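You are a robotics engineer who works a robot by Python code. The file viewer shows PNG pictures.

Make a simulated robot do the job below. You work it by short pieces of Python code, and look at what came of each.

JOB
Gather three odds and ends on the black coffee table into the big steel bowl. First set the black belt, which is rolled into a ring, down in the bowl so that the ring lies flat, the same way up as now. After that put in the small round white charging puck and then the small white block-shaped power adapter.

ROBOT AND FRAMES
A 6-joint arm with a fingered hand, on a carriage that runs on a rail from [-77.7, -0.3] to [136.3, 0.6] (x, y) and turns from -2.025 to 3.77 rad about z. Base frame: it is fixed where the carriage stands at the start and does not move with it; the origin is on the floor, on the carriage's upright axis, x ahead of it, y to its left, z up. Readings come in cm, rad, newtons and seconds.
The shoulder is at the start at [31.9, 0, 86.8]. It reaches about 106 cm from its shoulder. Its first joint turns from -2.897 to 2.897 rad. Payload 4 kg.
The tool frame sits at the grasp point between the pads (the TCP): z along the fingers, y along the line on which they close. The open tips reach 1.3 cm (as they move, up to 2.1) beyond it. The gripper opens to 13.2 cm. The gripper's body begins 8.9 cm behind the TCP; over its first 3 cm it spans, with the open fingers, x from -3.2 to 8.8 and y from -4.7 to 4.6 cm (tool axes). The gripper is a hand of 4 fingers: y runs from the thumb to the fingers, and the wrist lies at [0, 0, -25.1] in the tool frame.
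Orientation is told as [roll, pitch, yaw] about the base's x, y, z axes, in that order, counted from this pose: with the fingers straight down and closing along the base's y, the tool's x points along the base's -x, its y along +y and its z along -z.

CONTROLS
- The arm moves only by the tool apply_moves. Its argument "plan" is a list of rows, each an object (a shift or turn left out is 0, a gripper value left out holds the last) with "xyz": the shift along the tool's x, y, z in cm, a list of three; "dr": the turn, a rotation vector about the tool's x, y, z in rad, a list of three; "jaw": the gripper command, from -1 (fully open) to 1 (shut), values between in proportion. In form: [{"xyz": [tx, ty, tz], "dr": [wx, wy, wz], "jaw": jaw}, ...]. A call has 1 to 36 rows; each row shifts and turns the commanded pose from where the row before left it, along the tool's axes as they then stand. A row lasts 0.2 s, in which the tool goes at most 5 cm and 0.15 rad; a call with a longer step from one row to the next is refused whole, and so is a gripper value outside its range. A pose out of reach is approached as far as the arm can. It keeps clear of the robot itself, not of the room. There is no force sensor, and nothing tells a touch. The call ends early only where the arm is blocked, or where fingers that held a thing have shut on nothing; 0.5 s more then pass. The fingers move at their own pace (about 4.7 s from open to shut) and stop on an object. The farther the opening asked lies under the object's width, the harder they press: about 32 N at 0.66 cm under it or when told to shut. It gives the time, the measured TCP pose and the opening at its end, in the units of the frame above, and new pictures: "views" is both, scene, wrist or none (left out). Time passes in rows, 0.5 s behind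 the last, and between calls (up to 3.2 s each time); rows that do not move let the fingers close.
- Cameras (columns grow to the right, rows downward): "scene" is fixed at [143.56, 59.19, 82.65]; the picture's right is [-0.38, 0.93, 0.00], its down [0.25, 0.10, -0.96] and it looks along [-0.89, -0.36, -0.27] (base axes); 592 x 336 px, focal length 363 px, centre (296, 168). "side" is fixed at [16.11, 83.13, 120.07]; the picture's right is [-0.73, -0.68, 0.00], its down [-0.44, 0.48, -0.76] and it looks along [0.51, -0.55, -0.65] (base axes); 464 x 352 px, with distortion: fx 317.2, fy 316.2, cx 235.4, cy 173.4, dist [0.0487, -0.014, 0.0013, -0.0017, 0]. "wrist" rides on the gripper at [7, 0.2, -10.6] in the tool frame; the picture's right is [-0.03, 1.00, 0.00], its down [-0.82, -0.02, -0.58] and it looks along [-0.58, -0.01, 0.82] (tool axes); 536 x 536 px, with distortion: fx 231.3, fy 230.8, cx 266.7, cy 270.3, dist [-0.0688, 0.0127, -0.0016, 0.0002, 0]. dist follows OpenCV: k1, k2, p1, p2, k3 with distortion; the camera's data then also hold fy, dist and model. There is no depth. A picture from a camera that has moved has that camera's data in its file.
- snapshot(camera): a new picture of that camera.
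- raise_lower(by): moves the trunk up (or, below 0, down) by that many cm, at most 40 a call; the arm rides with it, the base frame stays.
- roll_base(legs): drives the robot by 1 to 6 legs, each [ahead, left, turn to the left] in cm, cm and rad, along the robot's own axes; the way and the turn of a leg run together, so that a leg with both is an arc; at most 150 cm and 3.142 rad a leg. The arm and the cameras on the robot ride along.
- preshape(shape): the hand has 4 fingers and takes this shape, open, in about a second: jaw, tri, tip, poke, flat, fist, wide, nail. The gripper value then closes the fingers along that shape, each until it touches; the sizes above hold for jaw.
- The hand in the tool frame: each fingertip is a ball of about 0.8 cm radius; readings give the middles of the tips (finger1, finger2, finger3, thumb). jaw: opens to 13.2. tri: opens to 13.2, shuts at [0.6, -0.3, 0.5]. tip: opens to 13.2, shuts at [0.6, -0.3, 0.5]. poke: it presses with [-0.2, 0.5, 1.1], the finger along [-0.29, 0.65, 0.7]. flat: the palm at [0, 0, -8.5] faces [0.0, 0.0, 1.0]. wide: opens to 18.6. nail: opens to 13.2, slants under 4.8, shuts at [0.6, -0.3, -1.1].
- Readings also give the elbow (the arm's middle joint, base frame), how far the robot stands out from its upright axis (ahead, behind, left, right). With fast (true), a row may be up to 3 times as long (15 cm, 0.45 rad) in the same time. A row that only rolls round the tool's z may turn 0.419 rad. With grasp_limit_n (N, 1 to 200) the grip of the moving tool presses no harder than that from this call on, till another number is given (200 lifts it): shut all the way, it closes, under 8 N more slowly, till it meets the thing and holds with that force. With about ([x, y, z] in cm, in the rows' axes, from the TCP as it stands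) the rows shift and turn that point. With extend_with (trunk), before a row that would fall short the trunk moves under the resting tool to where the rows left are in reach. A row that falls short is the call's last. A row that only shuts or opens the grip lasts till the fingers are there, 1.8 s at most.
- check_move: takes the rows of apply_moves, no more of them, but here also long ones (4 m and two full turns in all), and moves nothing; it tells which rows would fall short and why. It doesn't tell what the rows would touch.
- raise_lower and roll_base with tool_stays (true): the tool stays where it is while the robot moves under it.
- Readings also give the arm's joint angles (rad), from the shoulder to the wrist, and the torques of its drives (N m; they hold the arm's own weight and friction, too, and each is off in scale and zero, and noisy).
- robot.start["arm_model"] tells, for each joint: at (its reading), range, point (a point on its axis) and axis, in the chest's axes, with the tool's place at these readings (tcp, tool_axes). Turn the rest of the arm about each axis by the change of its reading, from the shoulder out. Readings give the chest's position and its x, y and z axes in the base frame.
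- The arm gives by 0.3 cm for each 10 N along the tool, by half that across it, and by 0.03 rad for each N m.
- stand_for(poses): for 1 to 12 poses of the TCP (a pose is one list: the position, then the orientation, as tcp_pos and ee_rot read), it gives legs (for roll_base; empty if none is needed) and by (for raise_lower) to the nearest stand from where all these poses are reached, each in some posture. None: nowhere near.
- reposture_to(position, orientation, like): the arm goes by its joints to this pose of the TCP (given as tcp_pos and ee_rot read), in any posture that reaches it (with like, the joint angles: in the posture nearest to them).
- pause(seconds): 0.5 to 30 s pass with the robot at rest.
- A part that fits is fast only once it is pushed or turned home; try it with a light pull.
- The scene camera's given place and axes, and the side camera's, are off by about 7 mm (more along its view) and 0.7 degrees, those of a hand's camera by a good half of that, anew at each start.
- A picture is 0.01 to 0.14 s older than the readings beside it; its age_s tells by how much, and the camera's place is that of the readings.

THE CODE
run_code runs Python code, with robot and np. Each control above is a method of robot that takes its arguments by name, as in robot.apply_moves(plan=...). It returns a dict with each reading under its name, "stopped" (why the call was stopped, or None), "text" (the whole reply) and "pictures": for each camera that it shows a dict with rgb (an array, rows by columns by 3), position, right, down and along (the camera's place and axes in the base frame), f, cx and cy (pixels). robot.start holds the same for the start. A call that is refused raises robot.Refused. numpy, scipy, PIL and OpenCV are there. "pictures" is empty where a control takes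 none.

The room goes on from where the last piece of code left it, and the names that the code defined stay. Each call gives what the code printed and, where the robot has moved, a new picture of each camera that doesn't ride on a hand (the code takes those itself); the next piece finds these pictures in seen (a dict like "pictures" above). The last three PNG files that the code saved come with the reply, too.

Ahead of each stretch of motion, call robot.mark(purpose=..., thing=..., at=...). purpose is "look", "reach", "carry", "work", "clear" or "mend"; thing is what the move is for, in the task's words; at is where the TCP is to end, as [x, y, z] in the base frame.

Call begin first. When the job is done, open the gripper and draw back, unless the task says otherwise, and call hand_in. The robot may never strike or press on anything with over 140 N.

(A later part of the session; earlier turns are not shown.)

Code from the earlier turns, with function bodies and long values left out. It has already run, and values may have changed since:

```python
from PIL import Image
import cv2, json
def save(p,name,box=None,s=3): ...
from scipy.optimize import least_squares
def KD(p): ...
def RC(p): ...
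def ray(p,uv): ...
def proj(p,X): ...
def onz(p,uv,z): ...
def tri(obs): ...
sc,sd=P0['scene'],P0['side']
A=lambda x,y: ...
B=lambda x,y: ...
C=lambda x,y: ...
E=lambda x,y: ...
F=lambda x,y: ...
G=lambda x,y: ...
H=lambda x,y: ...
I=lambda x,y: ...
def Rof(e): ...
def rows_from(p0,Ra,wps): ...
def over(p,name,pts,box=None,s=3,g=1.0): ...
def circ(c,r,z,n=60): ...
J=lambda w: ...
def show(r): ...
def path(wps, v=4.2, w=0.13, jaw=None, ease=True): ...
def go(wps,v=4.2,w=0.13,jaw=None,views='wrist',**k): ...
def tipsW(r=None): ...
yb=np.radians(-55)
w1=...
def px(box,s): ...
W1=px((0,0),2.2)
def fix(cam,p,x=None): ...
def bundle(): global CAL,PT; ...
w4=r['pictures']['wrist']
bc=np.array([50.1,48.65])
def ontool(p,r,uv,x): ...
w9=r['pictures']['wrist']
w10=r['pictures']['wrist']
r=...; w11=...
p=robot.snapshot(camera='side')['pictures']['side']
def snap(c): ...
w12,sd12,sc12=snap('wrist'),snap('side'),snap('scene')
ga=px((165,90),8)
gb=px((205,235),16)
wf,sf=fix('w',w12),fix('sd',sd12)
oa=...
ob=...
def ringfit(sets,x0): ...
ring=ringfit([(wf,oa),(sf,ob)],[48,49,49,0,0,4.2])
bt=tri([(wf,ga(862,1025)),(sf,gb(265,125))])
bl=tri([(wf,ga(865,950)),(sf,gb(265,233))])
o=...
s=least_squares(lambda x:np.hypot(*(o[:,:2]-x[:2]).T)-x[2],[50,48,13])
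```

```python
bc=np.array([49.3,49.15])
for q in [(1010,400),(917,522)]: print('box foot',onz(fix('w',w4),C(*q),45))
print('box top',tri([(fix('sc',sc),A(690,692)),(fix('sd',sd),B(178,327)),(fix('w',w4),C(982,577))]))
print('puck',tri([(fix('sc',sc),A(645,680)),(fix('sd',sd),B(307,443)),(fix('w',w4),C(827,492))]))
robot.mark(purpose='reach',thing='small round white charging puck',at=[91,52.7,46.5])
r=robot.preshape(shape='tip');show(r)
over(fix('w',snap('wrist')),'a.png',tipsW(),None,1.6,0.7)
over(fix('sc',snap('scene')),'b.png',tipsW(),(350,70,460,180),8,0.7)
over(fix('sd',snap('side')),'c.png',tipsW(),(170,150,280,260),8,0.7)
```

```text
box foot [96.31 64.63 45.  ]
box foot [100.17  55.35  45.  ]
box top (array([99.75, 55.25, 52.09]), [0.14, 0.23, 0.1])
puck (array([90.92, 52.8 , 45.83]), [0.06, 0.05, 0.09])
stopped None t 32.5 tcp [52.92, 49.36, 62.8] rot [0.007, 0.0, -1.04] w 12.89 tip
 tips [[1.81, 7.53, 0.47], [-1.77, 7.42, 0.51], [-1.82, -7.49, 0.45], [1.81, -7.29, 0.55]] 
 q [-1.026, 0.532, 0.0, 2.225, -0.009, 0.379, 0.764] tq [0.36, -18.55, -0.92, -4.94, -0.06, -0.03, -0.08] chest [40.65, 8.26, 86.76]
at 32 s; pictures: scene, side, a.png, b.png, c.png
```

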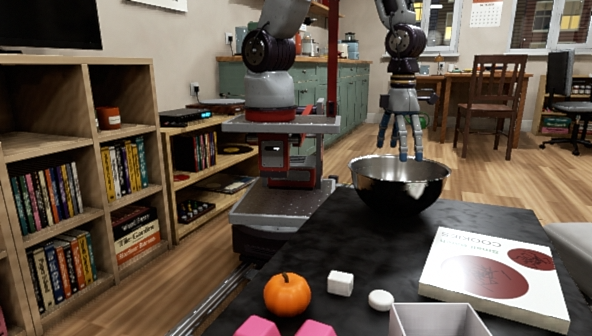

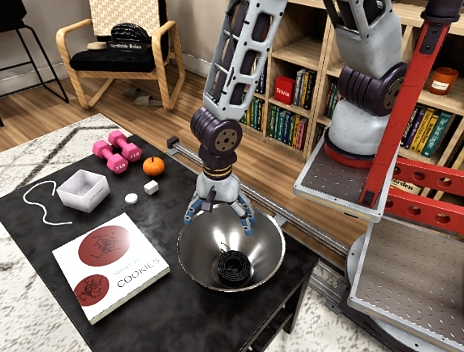

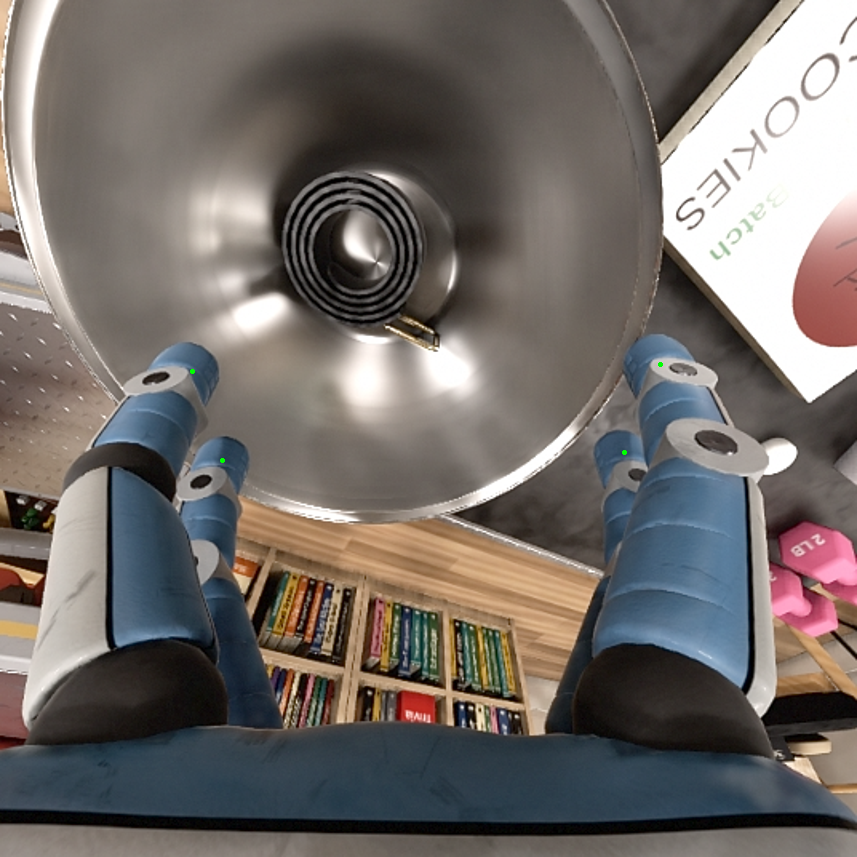

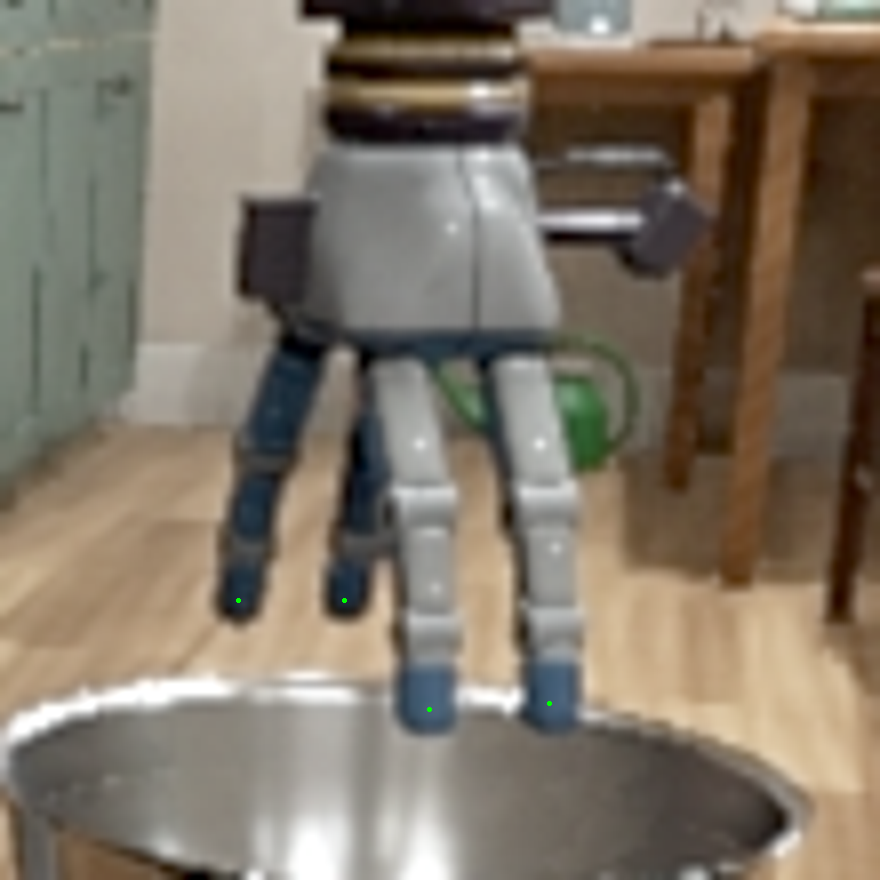

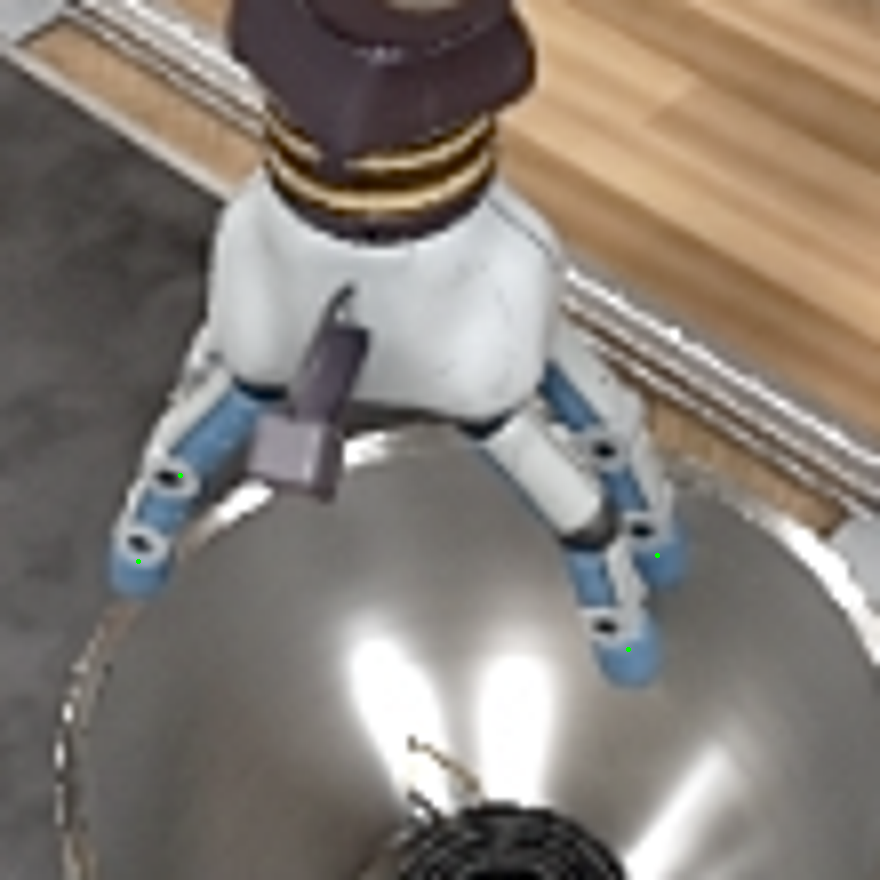

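```python
yp=np.radians(-75)
r=go([[72,51,63,0,0,-1.18],[86,52.2,60,0,0,yp],[90.7,52.4,55,0,0,yp]],v=4.0,jaw=J(6.0))
w13=r['pictures']['wrist'];r13=r
over(fix('w',w13),'a.png',np.r_[tipsW(),circ([90.92,52.8],2.1,46.3,20)],None,2,0.8)
over(fix('sc',snap('scene')),'b.png',tipsW(),(310,150,460,320),6,0.7)
over(fix('sd',snap('side')),'c.png',tipsW(),(70,110,180,220),8,0.7)
```

```text
stopped None t 35.5 tcp [90.86, 52.39, 54.88] rot [-0.004, 0.001, -1.307] w 6.01 tip
 tips [[1.77, 3.82, 0.5], [-1.76, 3.82, 0.57], [-1.78, -3.78, 0.64], [1.88, -3.78, 0.52]] 
 q [-0.459, 1.033, 0.0, 1.368, 0.005, 0.745, 0.454] tq [-0.07, -29.02, -0.99, -6.94, -0.11, -0.09, -0.07] chest [40.65, 8.26, 86.77]
at 35 s; pictures: scene, side, a.png, b.png, c.png
```

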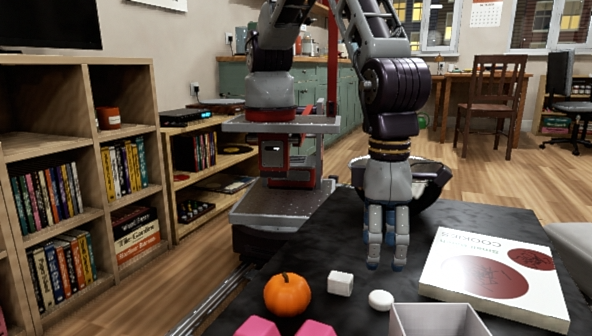

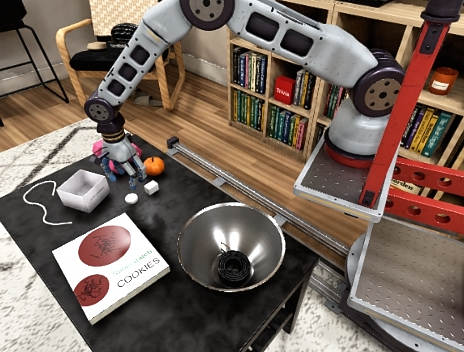

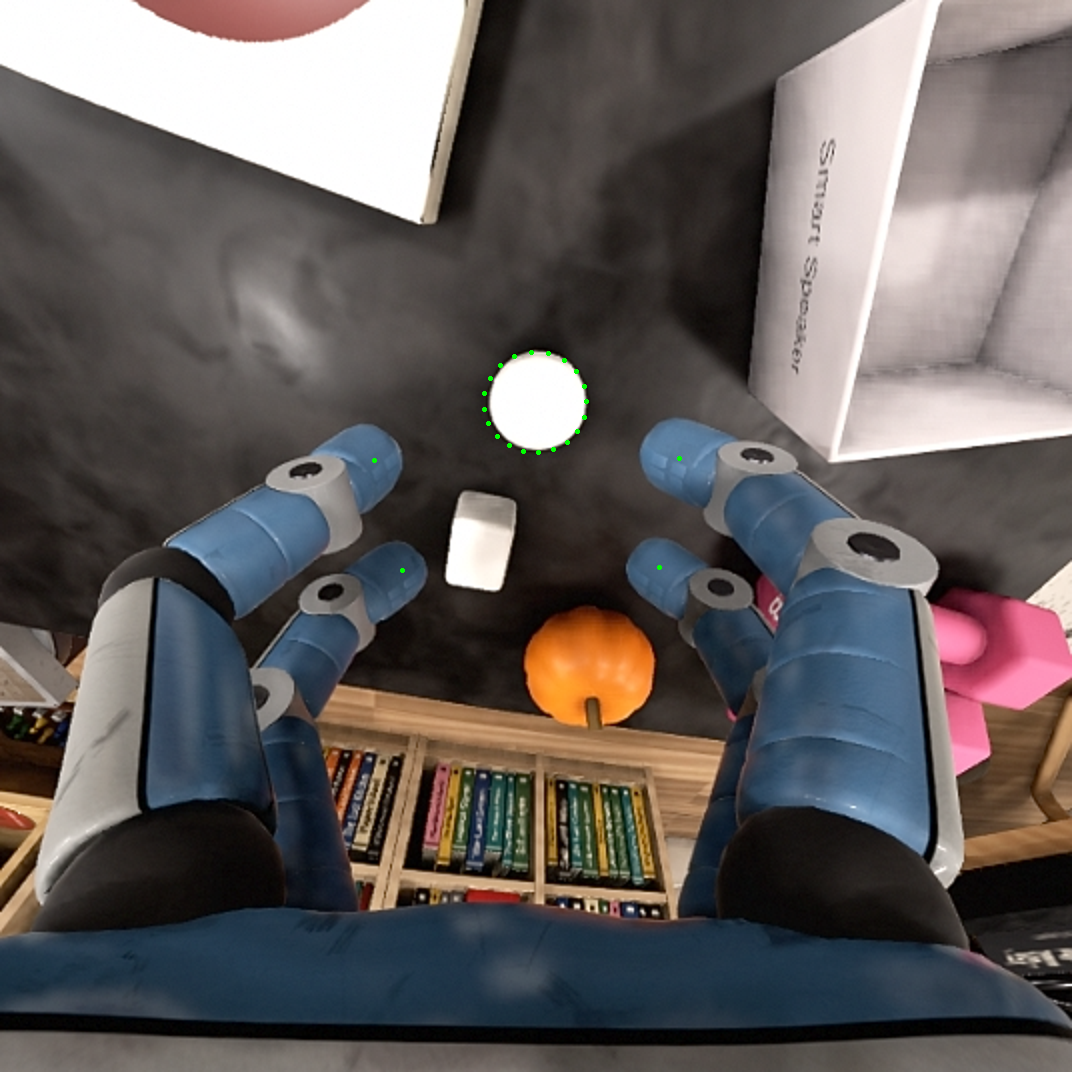

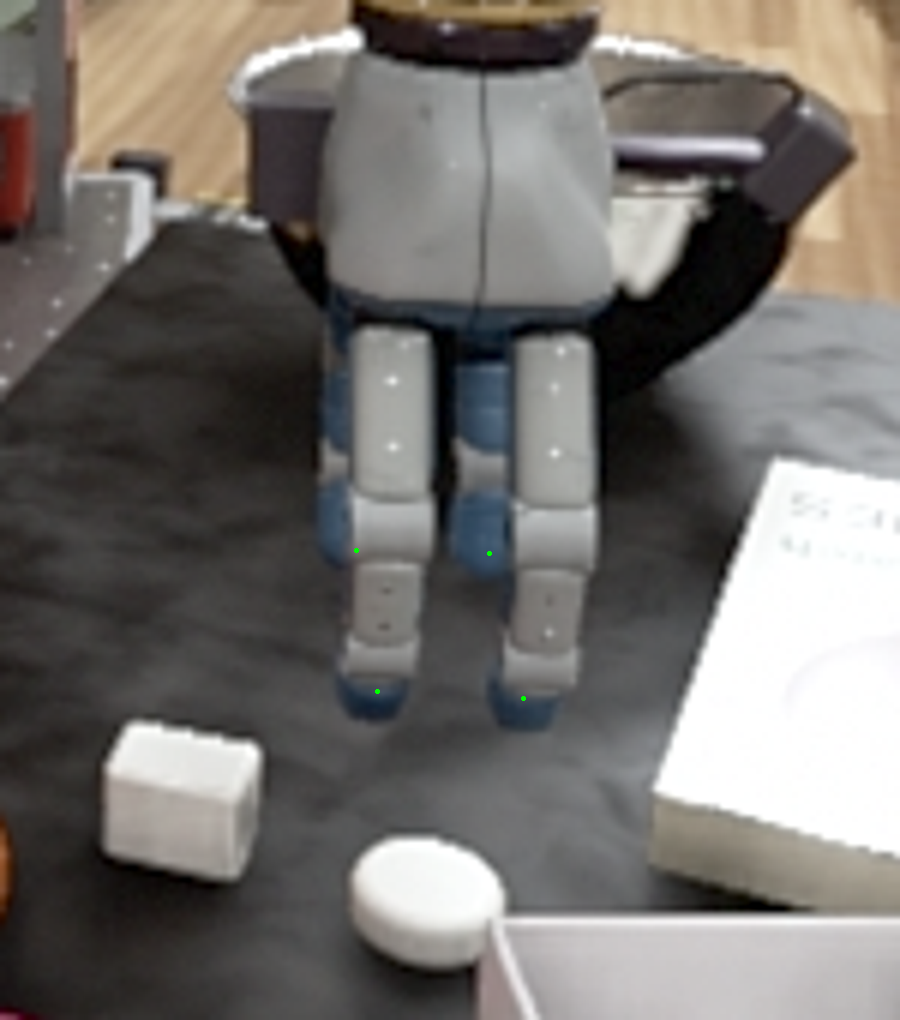

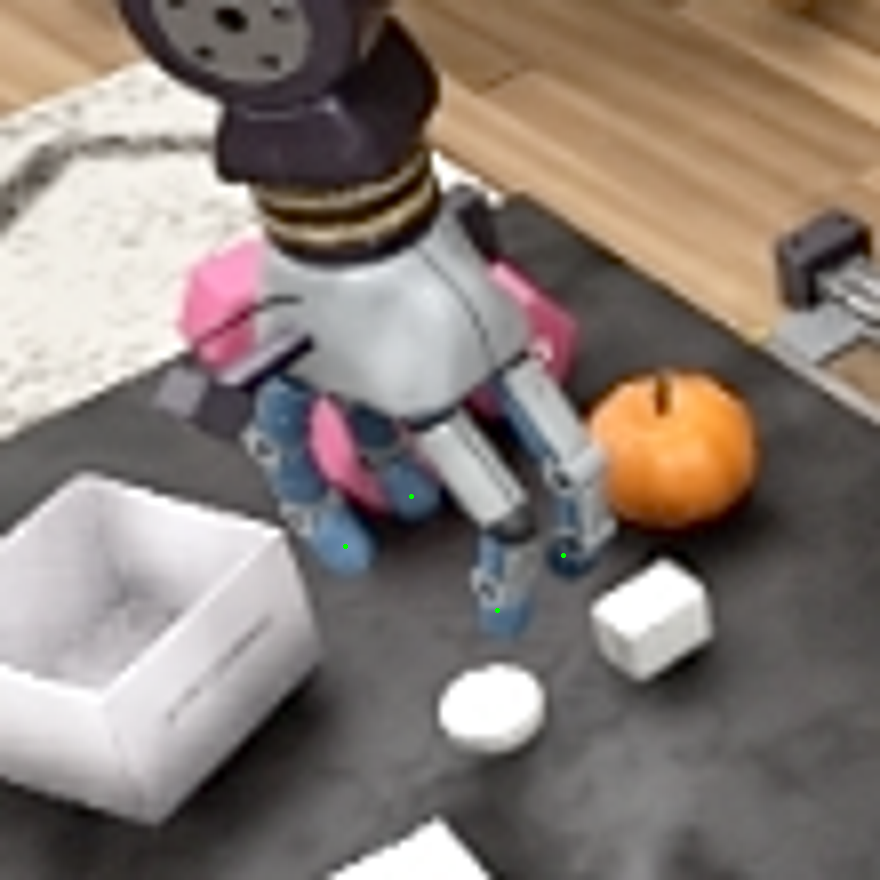

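```python
def blob(p,seed,thr):
    a=np.asarray(p['rgb']).astype(float).mean(2);a=cv2.resize(a,None,fx=4,fy=4,interpolation=cv2.INTER_CUBIC)
    n,l=cv2.connectedComponents((a>thr).astype(np.uint8));m=(l==l[int(seed[1]*4),int(seed[0]*4)]).astype(np.uint8)
    c=max(cv2.findContours(m,cv2.RETR_EXTERNAL,cv2.CHAIN_APPROX_NONE)[0],key=len)[:,0]
    return (c+.5)/4-.5
c=blob(w13,C(538,400),150)
o=np.array([onz(fix('w',w13),u,46.1) for u in c[::10]])
s=least_squares(lambda x:np.hypot(*(o[:,:2]-x[:2]).T)-x[2],[91,52,2]);print('puck',s.x,np.std(s.fun))
print(tri([(fix('sc',sc),A(645,680)),(fix('sd',sd),B(307,443)),(fix('w',w4),C(827,492)),(fix('w',w13),c.mean(0))]))
print('box foot',tri([(fix('w',w13),C(749,388)),(fix('w',w4),C(917,522)),(fix('sd',sd),B(202,408))]))
print('box foot',tri([(fix('w',w13),C(777,80)),(fix('w',w4),C(1010,400)),(fix('sd',sd),B(98,515)),(fix('w',w1),W1(1108,402))]))
print('book top',tri([(fix('w',w13),C(420,222)),(fix('w',w4),C(858,402)),(fix('sc',sc),A(797,606)),(fix('sd',sd),B(274,511))]))
print('book foot',tri([(fix('w',w13),C(438,221)),(fix('sc',sc),A(792,657))]))
ims=[]
for w in (w9,w10):
    over(w,'t.png',[],(190,140,370,340),4,0.45);ims.append(np.array(Image.open('t.png')))
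Image.fromarray(np.hstack(ims)).save('a.png')
over(w13,'b.png',[],(205,160,315,310),7,1.6)
over(snap('scene'),'c.png',[],(315,260,405,320),14,1.3)
```

```text
puck [91.01 52.82  2.01] 0.030997633620430343
(array([90.96, 52.81, 45.82]), [0.07, 0.05, 0.1, 0.06])
box foot (array([99.6 , 55.4 , 45.32]), [0.07, 0.12, 0.1])
box foot (array([95.95, 64.67, 45.15]), [0.09, 0.18, 0.19, 0.1])
book top (array([85.76, 58.1 , 47.43]), [0.09, 0.14, 0.1, 0.05])
book foot (array([85.98, 58.2 , 45.14]), [0.01, 0.01])
at 35 s; pictures: a.png, b.png, c.png
```

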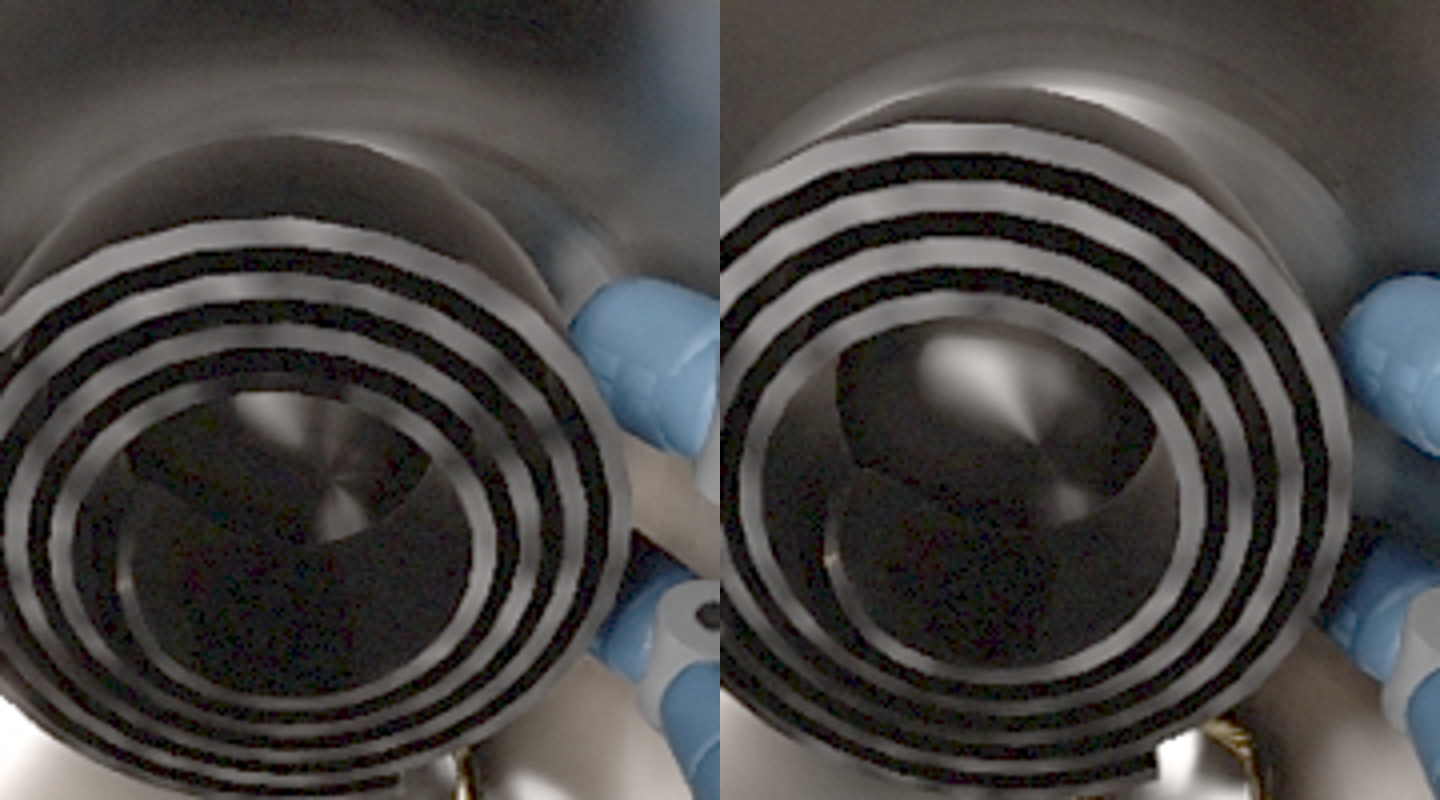

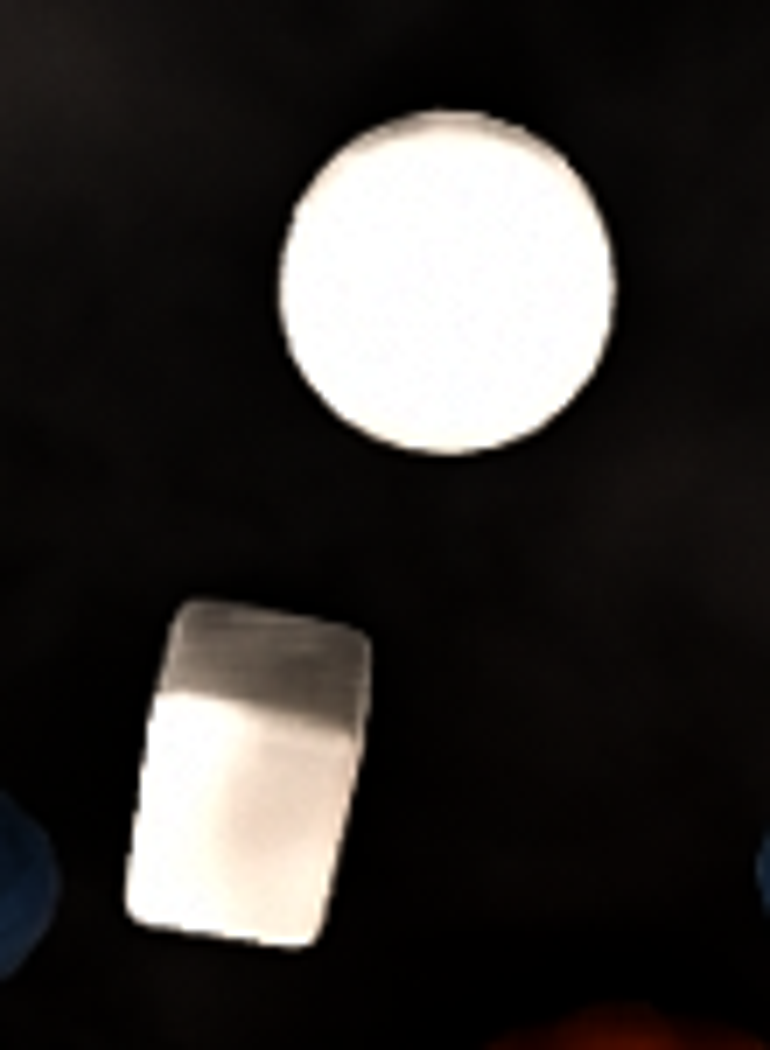

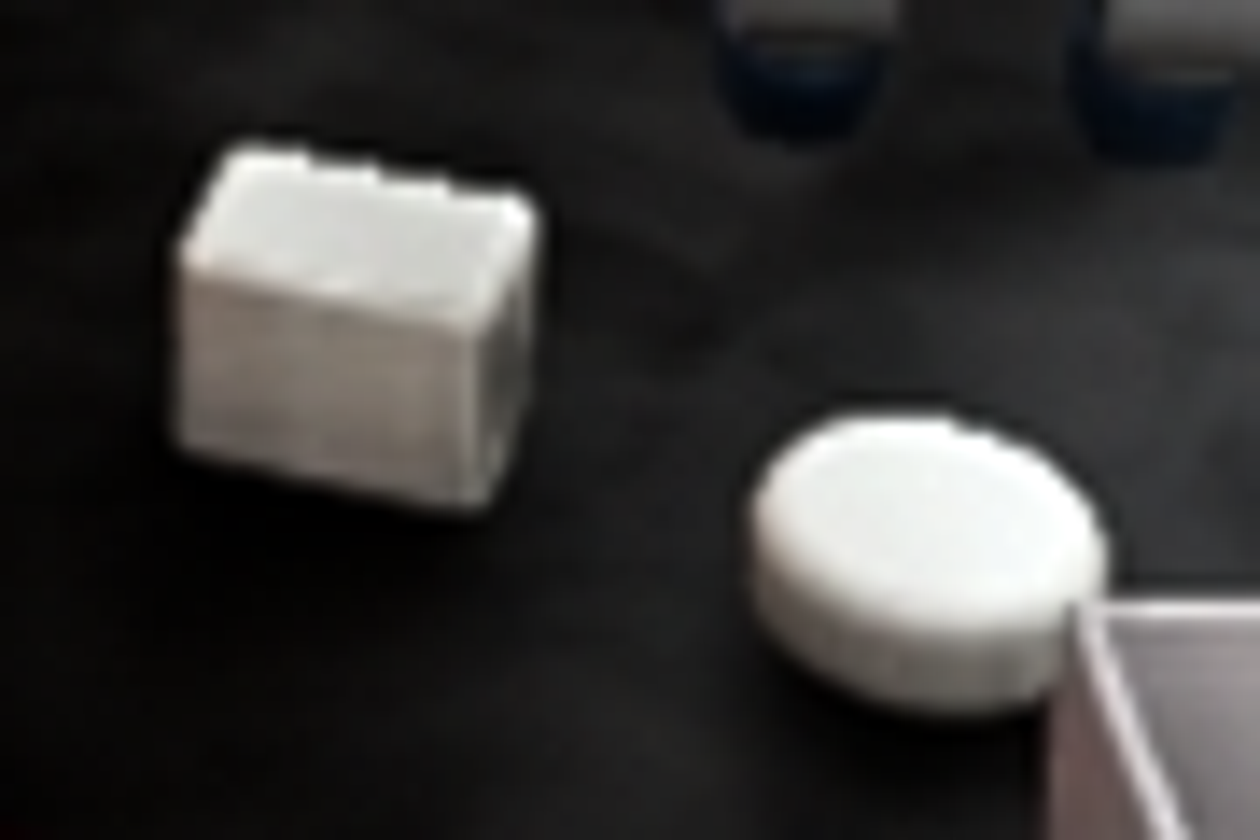

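```python
r=go([[91.08,52.82,49.5,0,0,yp],[91.08,52.82,46.45,0,0,yp]],v=1.8,jaw=J(4.8))
w14=r['pictures']['wrist']
over(fix('w',w14),'a.png',tipsW(),(100,160,440,380),4,0.8)
over(fix('sc',snap('scene')),'b.png',tipsW(),(335,250,425,325),11,0.6)
c=blob(w14,(260,255),200);print(len(c),ontool(w14,r,c.mean(0),0))
```

```text
stopped None t 37.2 tcp [91.08, 52.77, 46.37] rot [0.001, -0.003, -1.314] w 4.75 tip
 tips [[1.76, 3.23, 0.42], [-1.82, 3.19, 0.53], [-1.79, -3.19, 0.52], [1.89, -3.19, 0.45]] 
 q [-0.466, 1.19, 0.0, 1.29, -0.007, 0.663, 0.475] tq [0.39, -29.99, -0.99, -6.64, -0.03, -0.17, -0.1] chest [40.65, 8.26, 86.76]
878 [ 0.   -0.06  0.31]
at 37 s; pictures: scene, side, a.png, b.png
```

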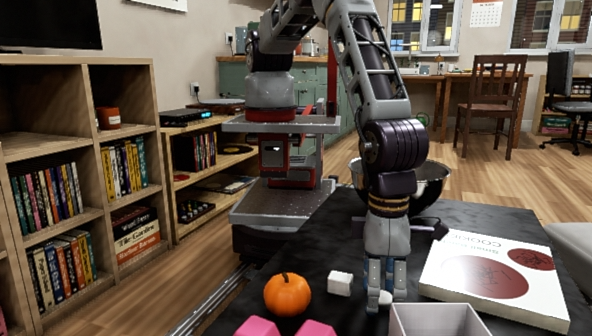

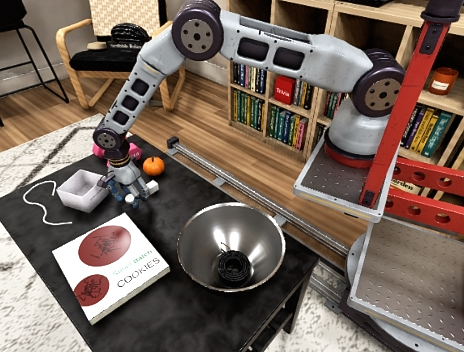

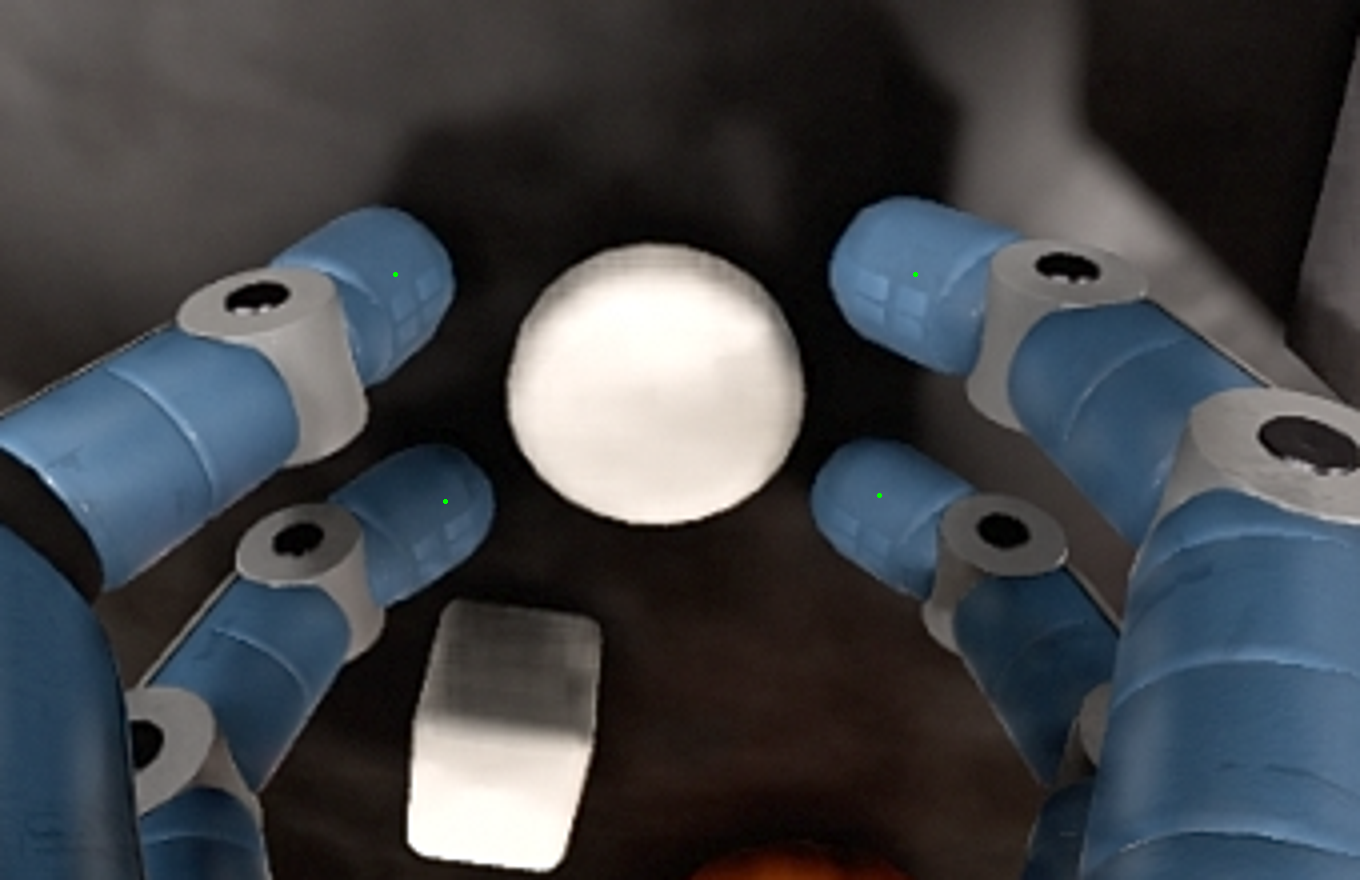

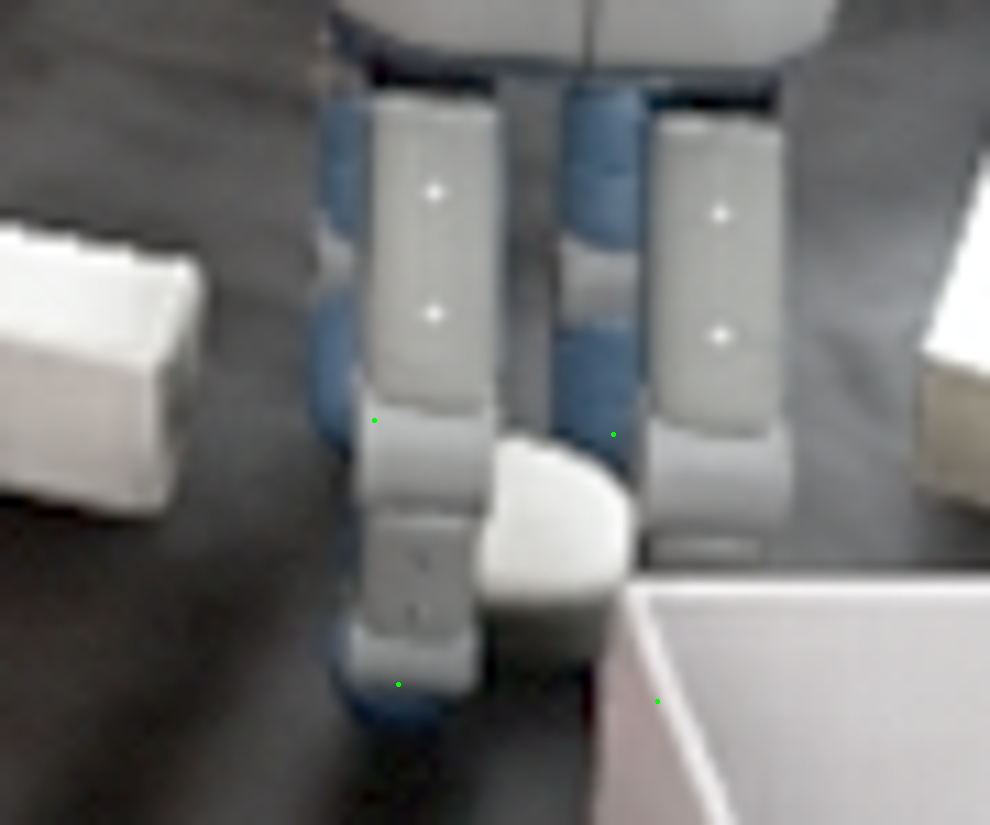

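```python
r=robot.apply_moves(plan=[{'jaw':1.0}]*4,views='wrist');show(r);w15=r['pictures']['wrist'];r15=r
if r['stopped'] is None and r['grip_width']>1.8:
    robot.mark(purpose='carry',thing='small round white charging puck',at=[54.5,53,49.5])
    r=go([[91.0,52.8,50.3,0,0,yp]],v=0.8,jaw=1.0);w16=r['pictures']['wrist'];r16=r
    over(fix('w',w16),'b.png',[],(100,160,440,380),3.5,0.8)
over(fix('w',w15),'a.png',[],(100,160,440,380),3.5,0.8)
over(fix('sc',snap('scene')),'c.png',tipsW(),(335,235,425,325),9,0.6)
```

```text
stopped None t 39.5 tcp [91.08, 52.76, 46.41] rot [0.001, -0.003, -1.314] w 1.72 tip
 tips [[1.81, 1.66, 0.41], [-1.8, 1.39, 0.27], [-1.84, -1.23, 0.36], [2.11, -1.11, 0.31]] 
 q [-0.464, 1.19, 0.0, 1.29, -0.005, 0.663, 0.475] tq [0.26, -29.72, -0.83, -6.62, -0.06, -0.08, -0.06] chest [40.65, 8.26, 86.76]
at 40 s; pictures: scene, side, a.png, c.png
```

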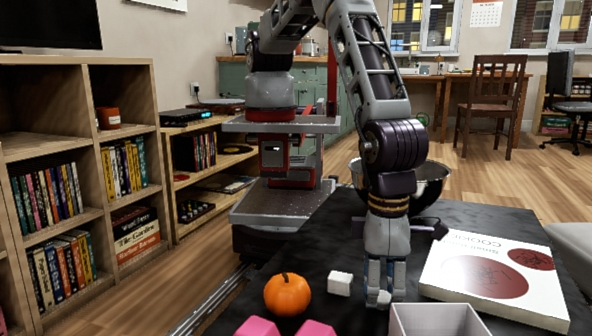

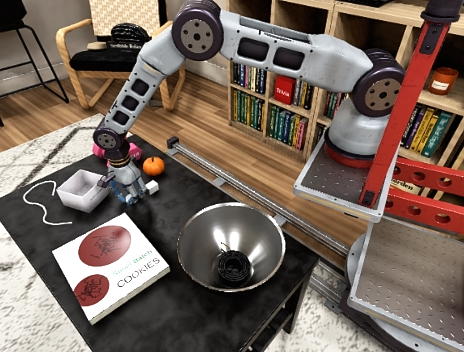

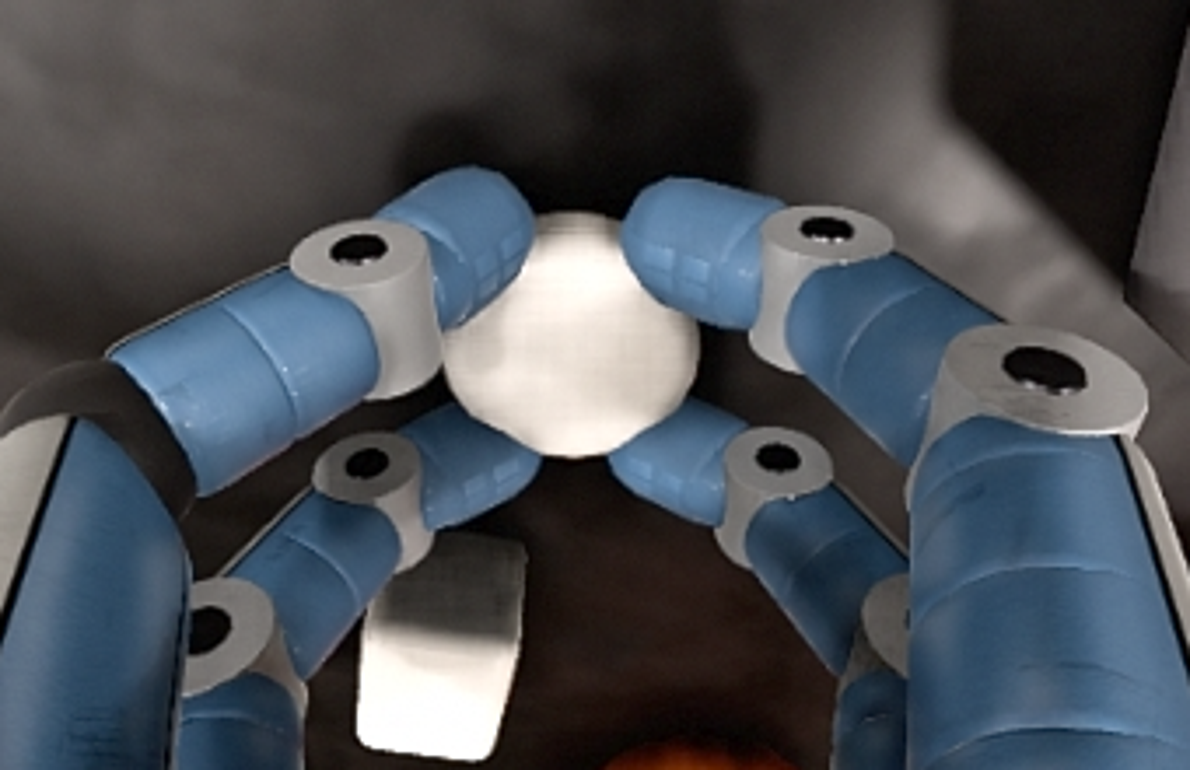

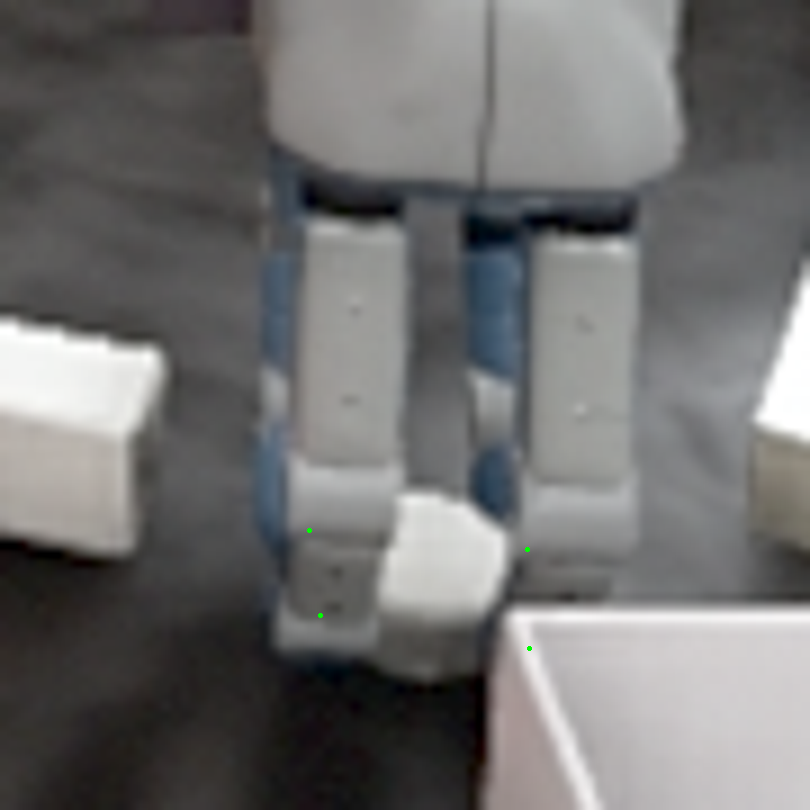

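```python
robot.mark(purpose='carry',thing='small round white charging puck',at=[54.5,53,49.5])
r=go([[91.0,52.8,50.3,0,0,yp]],v=0.8,jaw=1.0);w16=r['pictures']['wrist'];r16=r
over(fix('w',w16),'b.png',[],(100,160,440,380),3.5,0.8)
over(fix('sc',snap('scene')),'c.png',tipsW(),(335,235,425,325),9,0.6)
```

```text
stopped None t 41.4 tcp [90.91, 52.78, 50.39] rot [0.001, -0.003, -1.306] w 1.69 tip
 tips [[1.81, 1.66, 0.41], [-1.8, 1.39, 0.27], [-1.84, -1.23, 0.36], [2.02, -1.22, 0.45]] 
 q [-0.466, 1.117, 0.0, 1.326, -0.005, 0.698, 0.466] tq [0.48, -29.07, -0.99, -7.54, -0.08, 0.03, -0.05] chest [40.66, 8.26, 86.76]
at 41 s; pictures: scene, side, b.png, c.png
```

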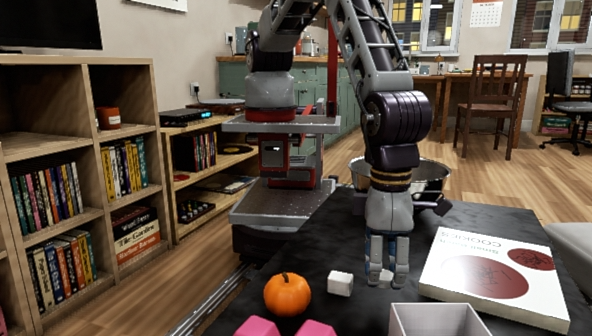

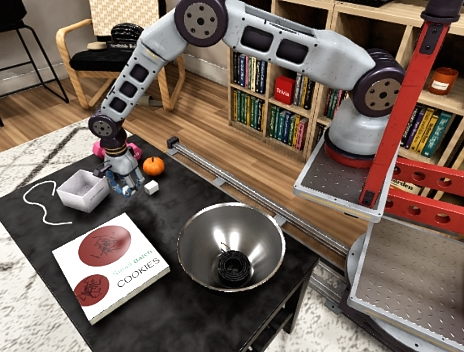

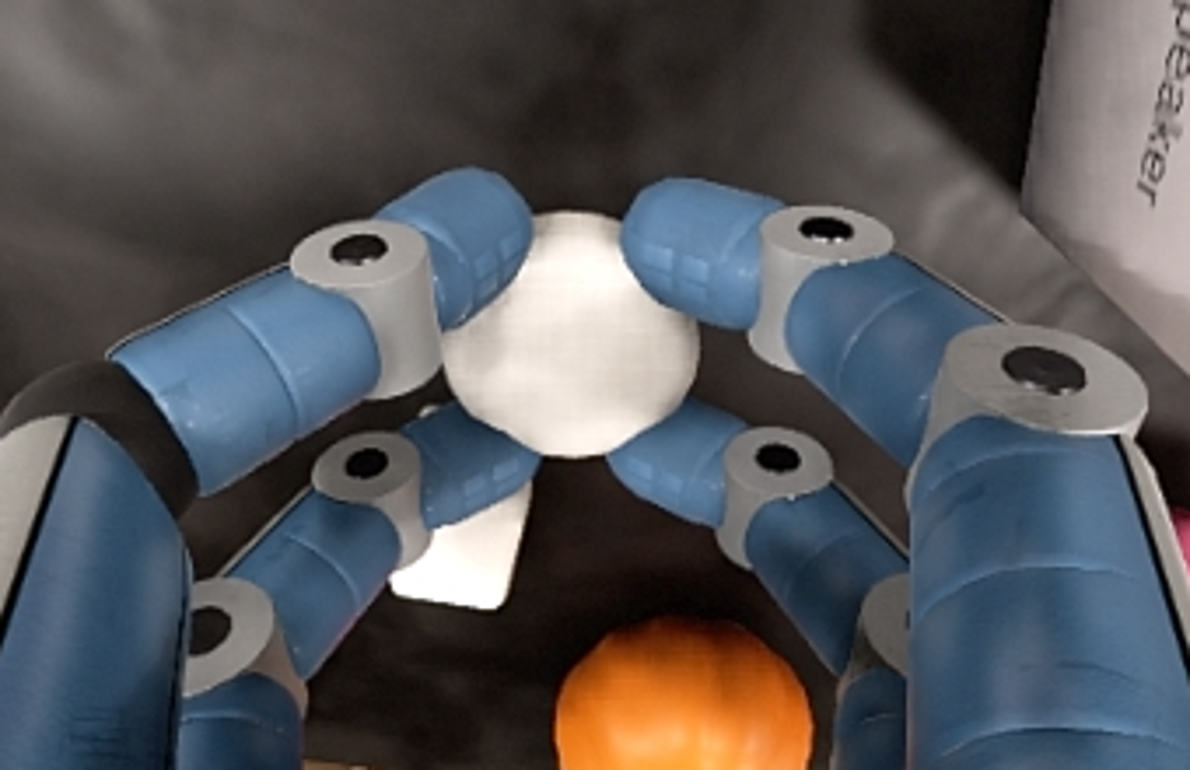

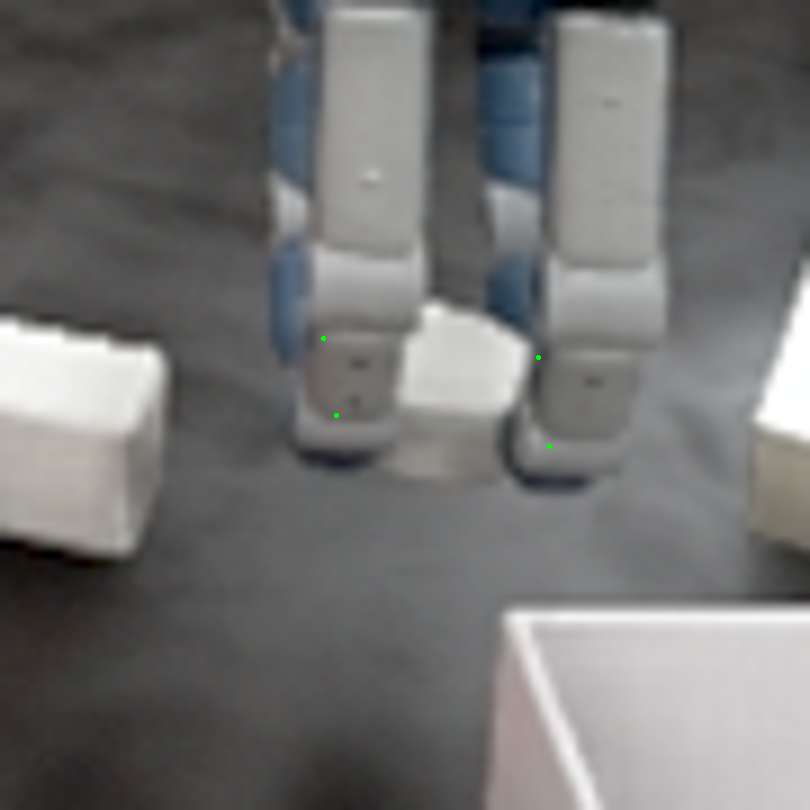

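```python
ZT=45.1
prof=np.array([(0,0.25),(5.2,0.25),(6.1,1.1),(7.1,2.0),(8.1,3.0),(9.0,4.0),(9.7,5.0),(10.8,7),(11.6,10),(11.9,12.3),(13.1,12.3)])
def dwall(P):
    q=np.c_[np.hypot(*(P[:,:2]-bc).T),P[:,2]-ZT];best=np.full(len(q),1e9)
    for a,b in zip(prof[:-1],prof[1:]):
        t=np.clip((q-a)@(b-a)/((b-a)@(b-a)),0,1);best=np.minimum(best,np.linalg.norm(q-a-t[:,None]*(b-a),axis=1))
    return best*np.where(q[:,1]>np.interp(q[:,0],prof[:,0],prof[:,1]),1,-1)
def dring(P):
    n=np.array([ring[3],ring[4],1]);n/=np.linalg.norm(n);d=P-ring[:3];h=d@n;rr=np.linalg.norm(d-h[:,None]*n,axis=1)-4.3
    a=np.where((h>0)&(rr>0),np.hypot(h,rr),np.maximum(h,rr))
    p0,p1=np.array([51.6,47.1]),np.array([55.4,47.0]);t=np.clip((P[:,:2]-p0)@(p1-p0)/((p1-p0)@(p1-p0)),0,1)
    b=np.hypot(np.linalg.norm(P[:,:2]-p0-t[:,None]*(p1-p0),axis=1),np.maximum(P[:,2]-49.7,0))-0.3
    return np.minimum(a,b)
def hand(w):
    t=w/2+.8;I_=lambda v:np.interp(t,[1.3,1.9,4.4,6.05],v)
    ch=np.array([[t,.5],[I_([2.8,3.25,5.2,6.1]),I_([-.9,-1.05,-1.8,-2])],[I_([4.0,4.3,5.15,5.5]),I_([-4.1,-4.2,-5.1,-5.3])],[2.5,-9]])
    P=[];Rr=[]
    for i,rad in enumerate([(.85,1.1),(1.1,1.3),(1.3,1.2)]):
        for s in np.linspace(0,1,4):
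            y,z=ch[i]*(1-s)+ch[i+1]*s
            for sx in(1,-1):
                for sy in(1,-1):P.append([1.85*sx,y*sy,z]);Rr.append(rad[0]*(1-s)+rad[1]*s)
    for x in(-2.2,2.2):
        for y in(-3.5,0,3.5):
            for z in(-10,-13):P.append([x,y,z]);Rr.append(1.6)
    P.append([7.2,0,-11]);Rr.append(2.0)
    return np.array(P),np.array(Rr)
def pose(phi,rr,z,tilt):
    u=np.array([np.cos(phi),np.sin(phi)]);e=[0,tilt,phi-np.pi]
    return np.r_[bc+rr*u,z],e
def best(phi,tilt,obj,w,extra=None,m=0.5):
    Hs=[hand(x) for x in w];HP=np.vstack([h[0] for h in Hs]);HR=np.concatenate([h[1] for h in Hs]);res=None
    for rr in np.arange(5,8.6,.1):
        for z in np.arange(47,54,.1):
            p,e=pose(phi,rr,z,tilt);R=Rof(e);X=p+HP@R.T;O=p+obj@R.T
            if (dwall(X)-HR).min()>m and (dring(X)-HR).min()>m and dwall(O).min()>.25 and dring(O).min()>.3 and (extra is None or ((extra(X)-HR).min()>m and extra(O).min()>.3)):
                if res is None or z<res[1]-1e-6:res=(round(rr,2),round(z,2),round(dwall(O).min(),2),round(dwall(O).max(),2))
                break
    return res
print(Rof(pose(0,7,50,0.5)[1]))
puck=circ([0,0],1.9,1.3,16)
for ph in (25,35,45,60,100,-90):
    print(ph,[(t,best(np.radians(ph),np.radians(t),puck,(1.2,4.4))) for t in (0,15,25,35)])
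```

```text
[[ 0.88  0.    0.48]
 [ 0.   -1.    0.  ]
 [ 0.48  0.   -0.88]]
25 [(0, (np.float64(6.0), np.float64(51.4), np.float64(1.47), np.float64(4.24))), (15, (np.float64(6.3), np.float64(51.6), np.float64(1.43), np.float64(3.57))), (25, (np.float64(6.6), np.float64(51.7), np.float64(1.32), np.float64(3.03))), (35, (np.float64(7.1), np.float64(51.7), np.float64(1.04), np.float64(2.3)))]
35 [(0, (np.float64(5.8), np.float64(50.9), np.float64(1.3), np.float64(4.0))), (15, (np.float64(6.1), np.float64(51.1), np.float64(1.31), np.float64(3.35))), (25, (np.float64(6.3), np.float64(50.8), np.float64(1.11), np.float64(2.6))), (35, (np.float64(6.6), np.float64(51.1), np.float64(1.19), np.float64(2.23)))]
45 [(0, (np.float64(5.5), np.float64(50.9), np.float64(1.52), np.float64(4.2))), (15, (np.float64(6.2), np.float64(51.1), np.float64(1.22), np.float64(3.28))), (25, (np.float64(6.4), np.float64(51.0), np.float64(1.14), np.float64(2.68))), (35, (np.float64(6.5), np.float64(50.8), np.float64(1.14), np.float64(2.09)))]
60 [(0, (np.float64(5.7), np.float64(50.9), np.float64(1.38), np.float64(4.07))), (15, (np.float64(6.0), np.float64(51.2), np.float64(1.44), np.float64(3.49))), (25, (np.float64(6.5), np.float64(51.2), np.float64(1.16), np.float64(2.75))), (35, (np.float64(6.6), np.float64(51.0), np.float64(1.14), np.float64(2.16)))]
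100 [(0, (np.float64(5.1), np.float64(50.8), np.float64(1.75), np.float64(4.15))), (15, (np.float64(5.7), np.float64(51.2), np.float64(1.69), np.float64(3.69))), (25, (np.float64(6.4), np.float64(51.3), np.float64(1.3), np.float64(2.89))), (35, (np.float64(6.8), np.float64(51.3), np.float64(1.11), np.float64(2.23)))]
-90 [(0, (np.float64(5.4), np.float64(51.0), np.float64(1.66), np.float64(4.34))), (15, (np.float64(6.2), np.float64(51.2), np.float64(1.28), np.float64(3.35))), (25, (np.float64(6.4), np.float64(51.0), np.float64(1.14), np.float64(2.68))), (35, (np.float64(6.5), np.float64(50.8), np.float64(1.14), np.float64(2.09)))]
at 41 s; pictures: none, as the robot has not moved
```

```python
print([(t,best(np.radians(42),np.radians(t),puck,(1.2,3.9),m=0.3)) for t in (25,30,35,40,45)])
ph=np.radians(42);tl=np.radians(35);b=best(ph,tl,puck,(1.2,3.9),m=0.3)
pp,ep=pose(ph,b[0],b[1],tl);zt=Rof(ep)[:,2];print(pp,ep)
pre=pp-2.5*zt+[0,0,0.8]
wps=[[90,52.8,57,0,0.02,yp-0.05],[81,52.8,63.5,0,0.15,-1.6],[64,52.3,64.5,0,0.38,-2.05],[53.5,51.6,61.5,0,0.55,ep[2]+0.03],list(pre)+ep]
pl,pts=path(wps,v=2.6,w=0.11,jaw=1.0);HP,HR=hand(1.5)
print(len(pl),[round(float((np.abs(dwall(q[:3]+HP@Rof(q[3:]).T))-HR).min()),1) for q in pts])
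print(robot.check_move(plan=pl)['text'])
```

```text
[(25, (np.float64(6.4), np.float64(50.4), np.float64(0.8), np.float64(2.23))), (30, (np.float64(6.4), np.float64(50.4), np.float64(0.89), np.float64(2.04))), (35, (np.float64(6.6), np.float64(50.3), np.float64(0.78), np.float64(1.65))), (40, (np.float64(6.7), np.float64(50.2), np.float64(0.77), np.float64(1.34))), (45, (np.float64(6.7), np.float64(50.2), np.float64(0.9), np.float64(1.17)))]
[54.2  53.57 50.3 ] [0, np.float64(0.6108652381980153), np.float64(-2.4085543677521746)]
24 [23.1, 22.9, 22.6, 22.3, 21.4, 20.2, 18.5, 16.6, 14.3, 12.2, 10.2, 8.4, 6.9, 5.6, 5.1, 4.9, 4.7, 5.3, 5.9, 5.3, 4.3, 3.9, 3.4, 3.1]
would fall short: row 15, 16, 17, 18, 19, 20, 22 (row 15: the arm can't take that pose from this posture; short by 0.6 cm and 0.017 rad; another posture of the arm reaches the last pose; with extend_with the robot looks for a place from which the rows are in reach)
fingertips at the last pose, as now bent (base frame): [[55.5, 52.7, 53.9], [53.1, 50.8, 51.9], [51.3, 52.8, 51.9], [53.7, 54.9, 54.0]]
at 41 s; pictures: scene, side
```

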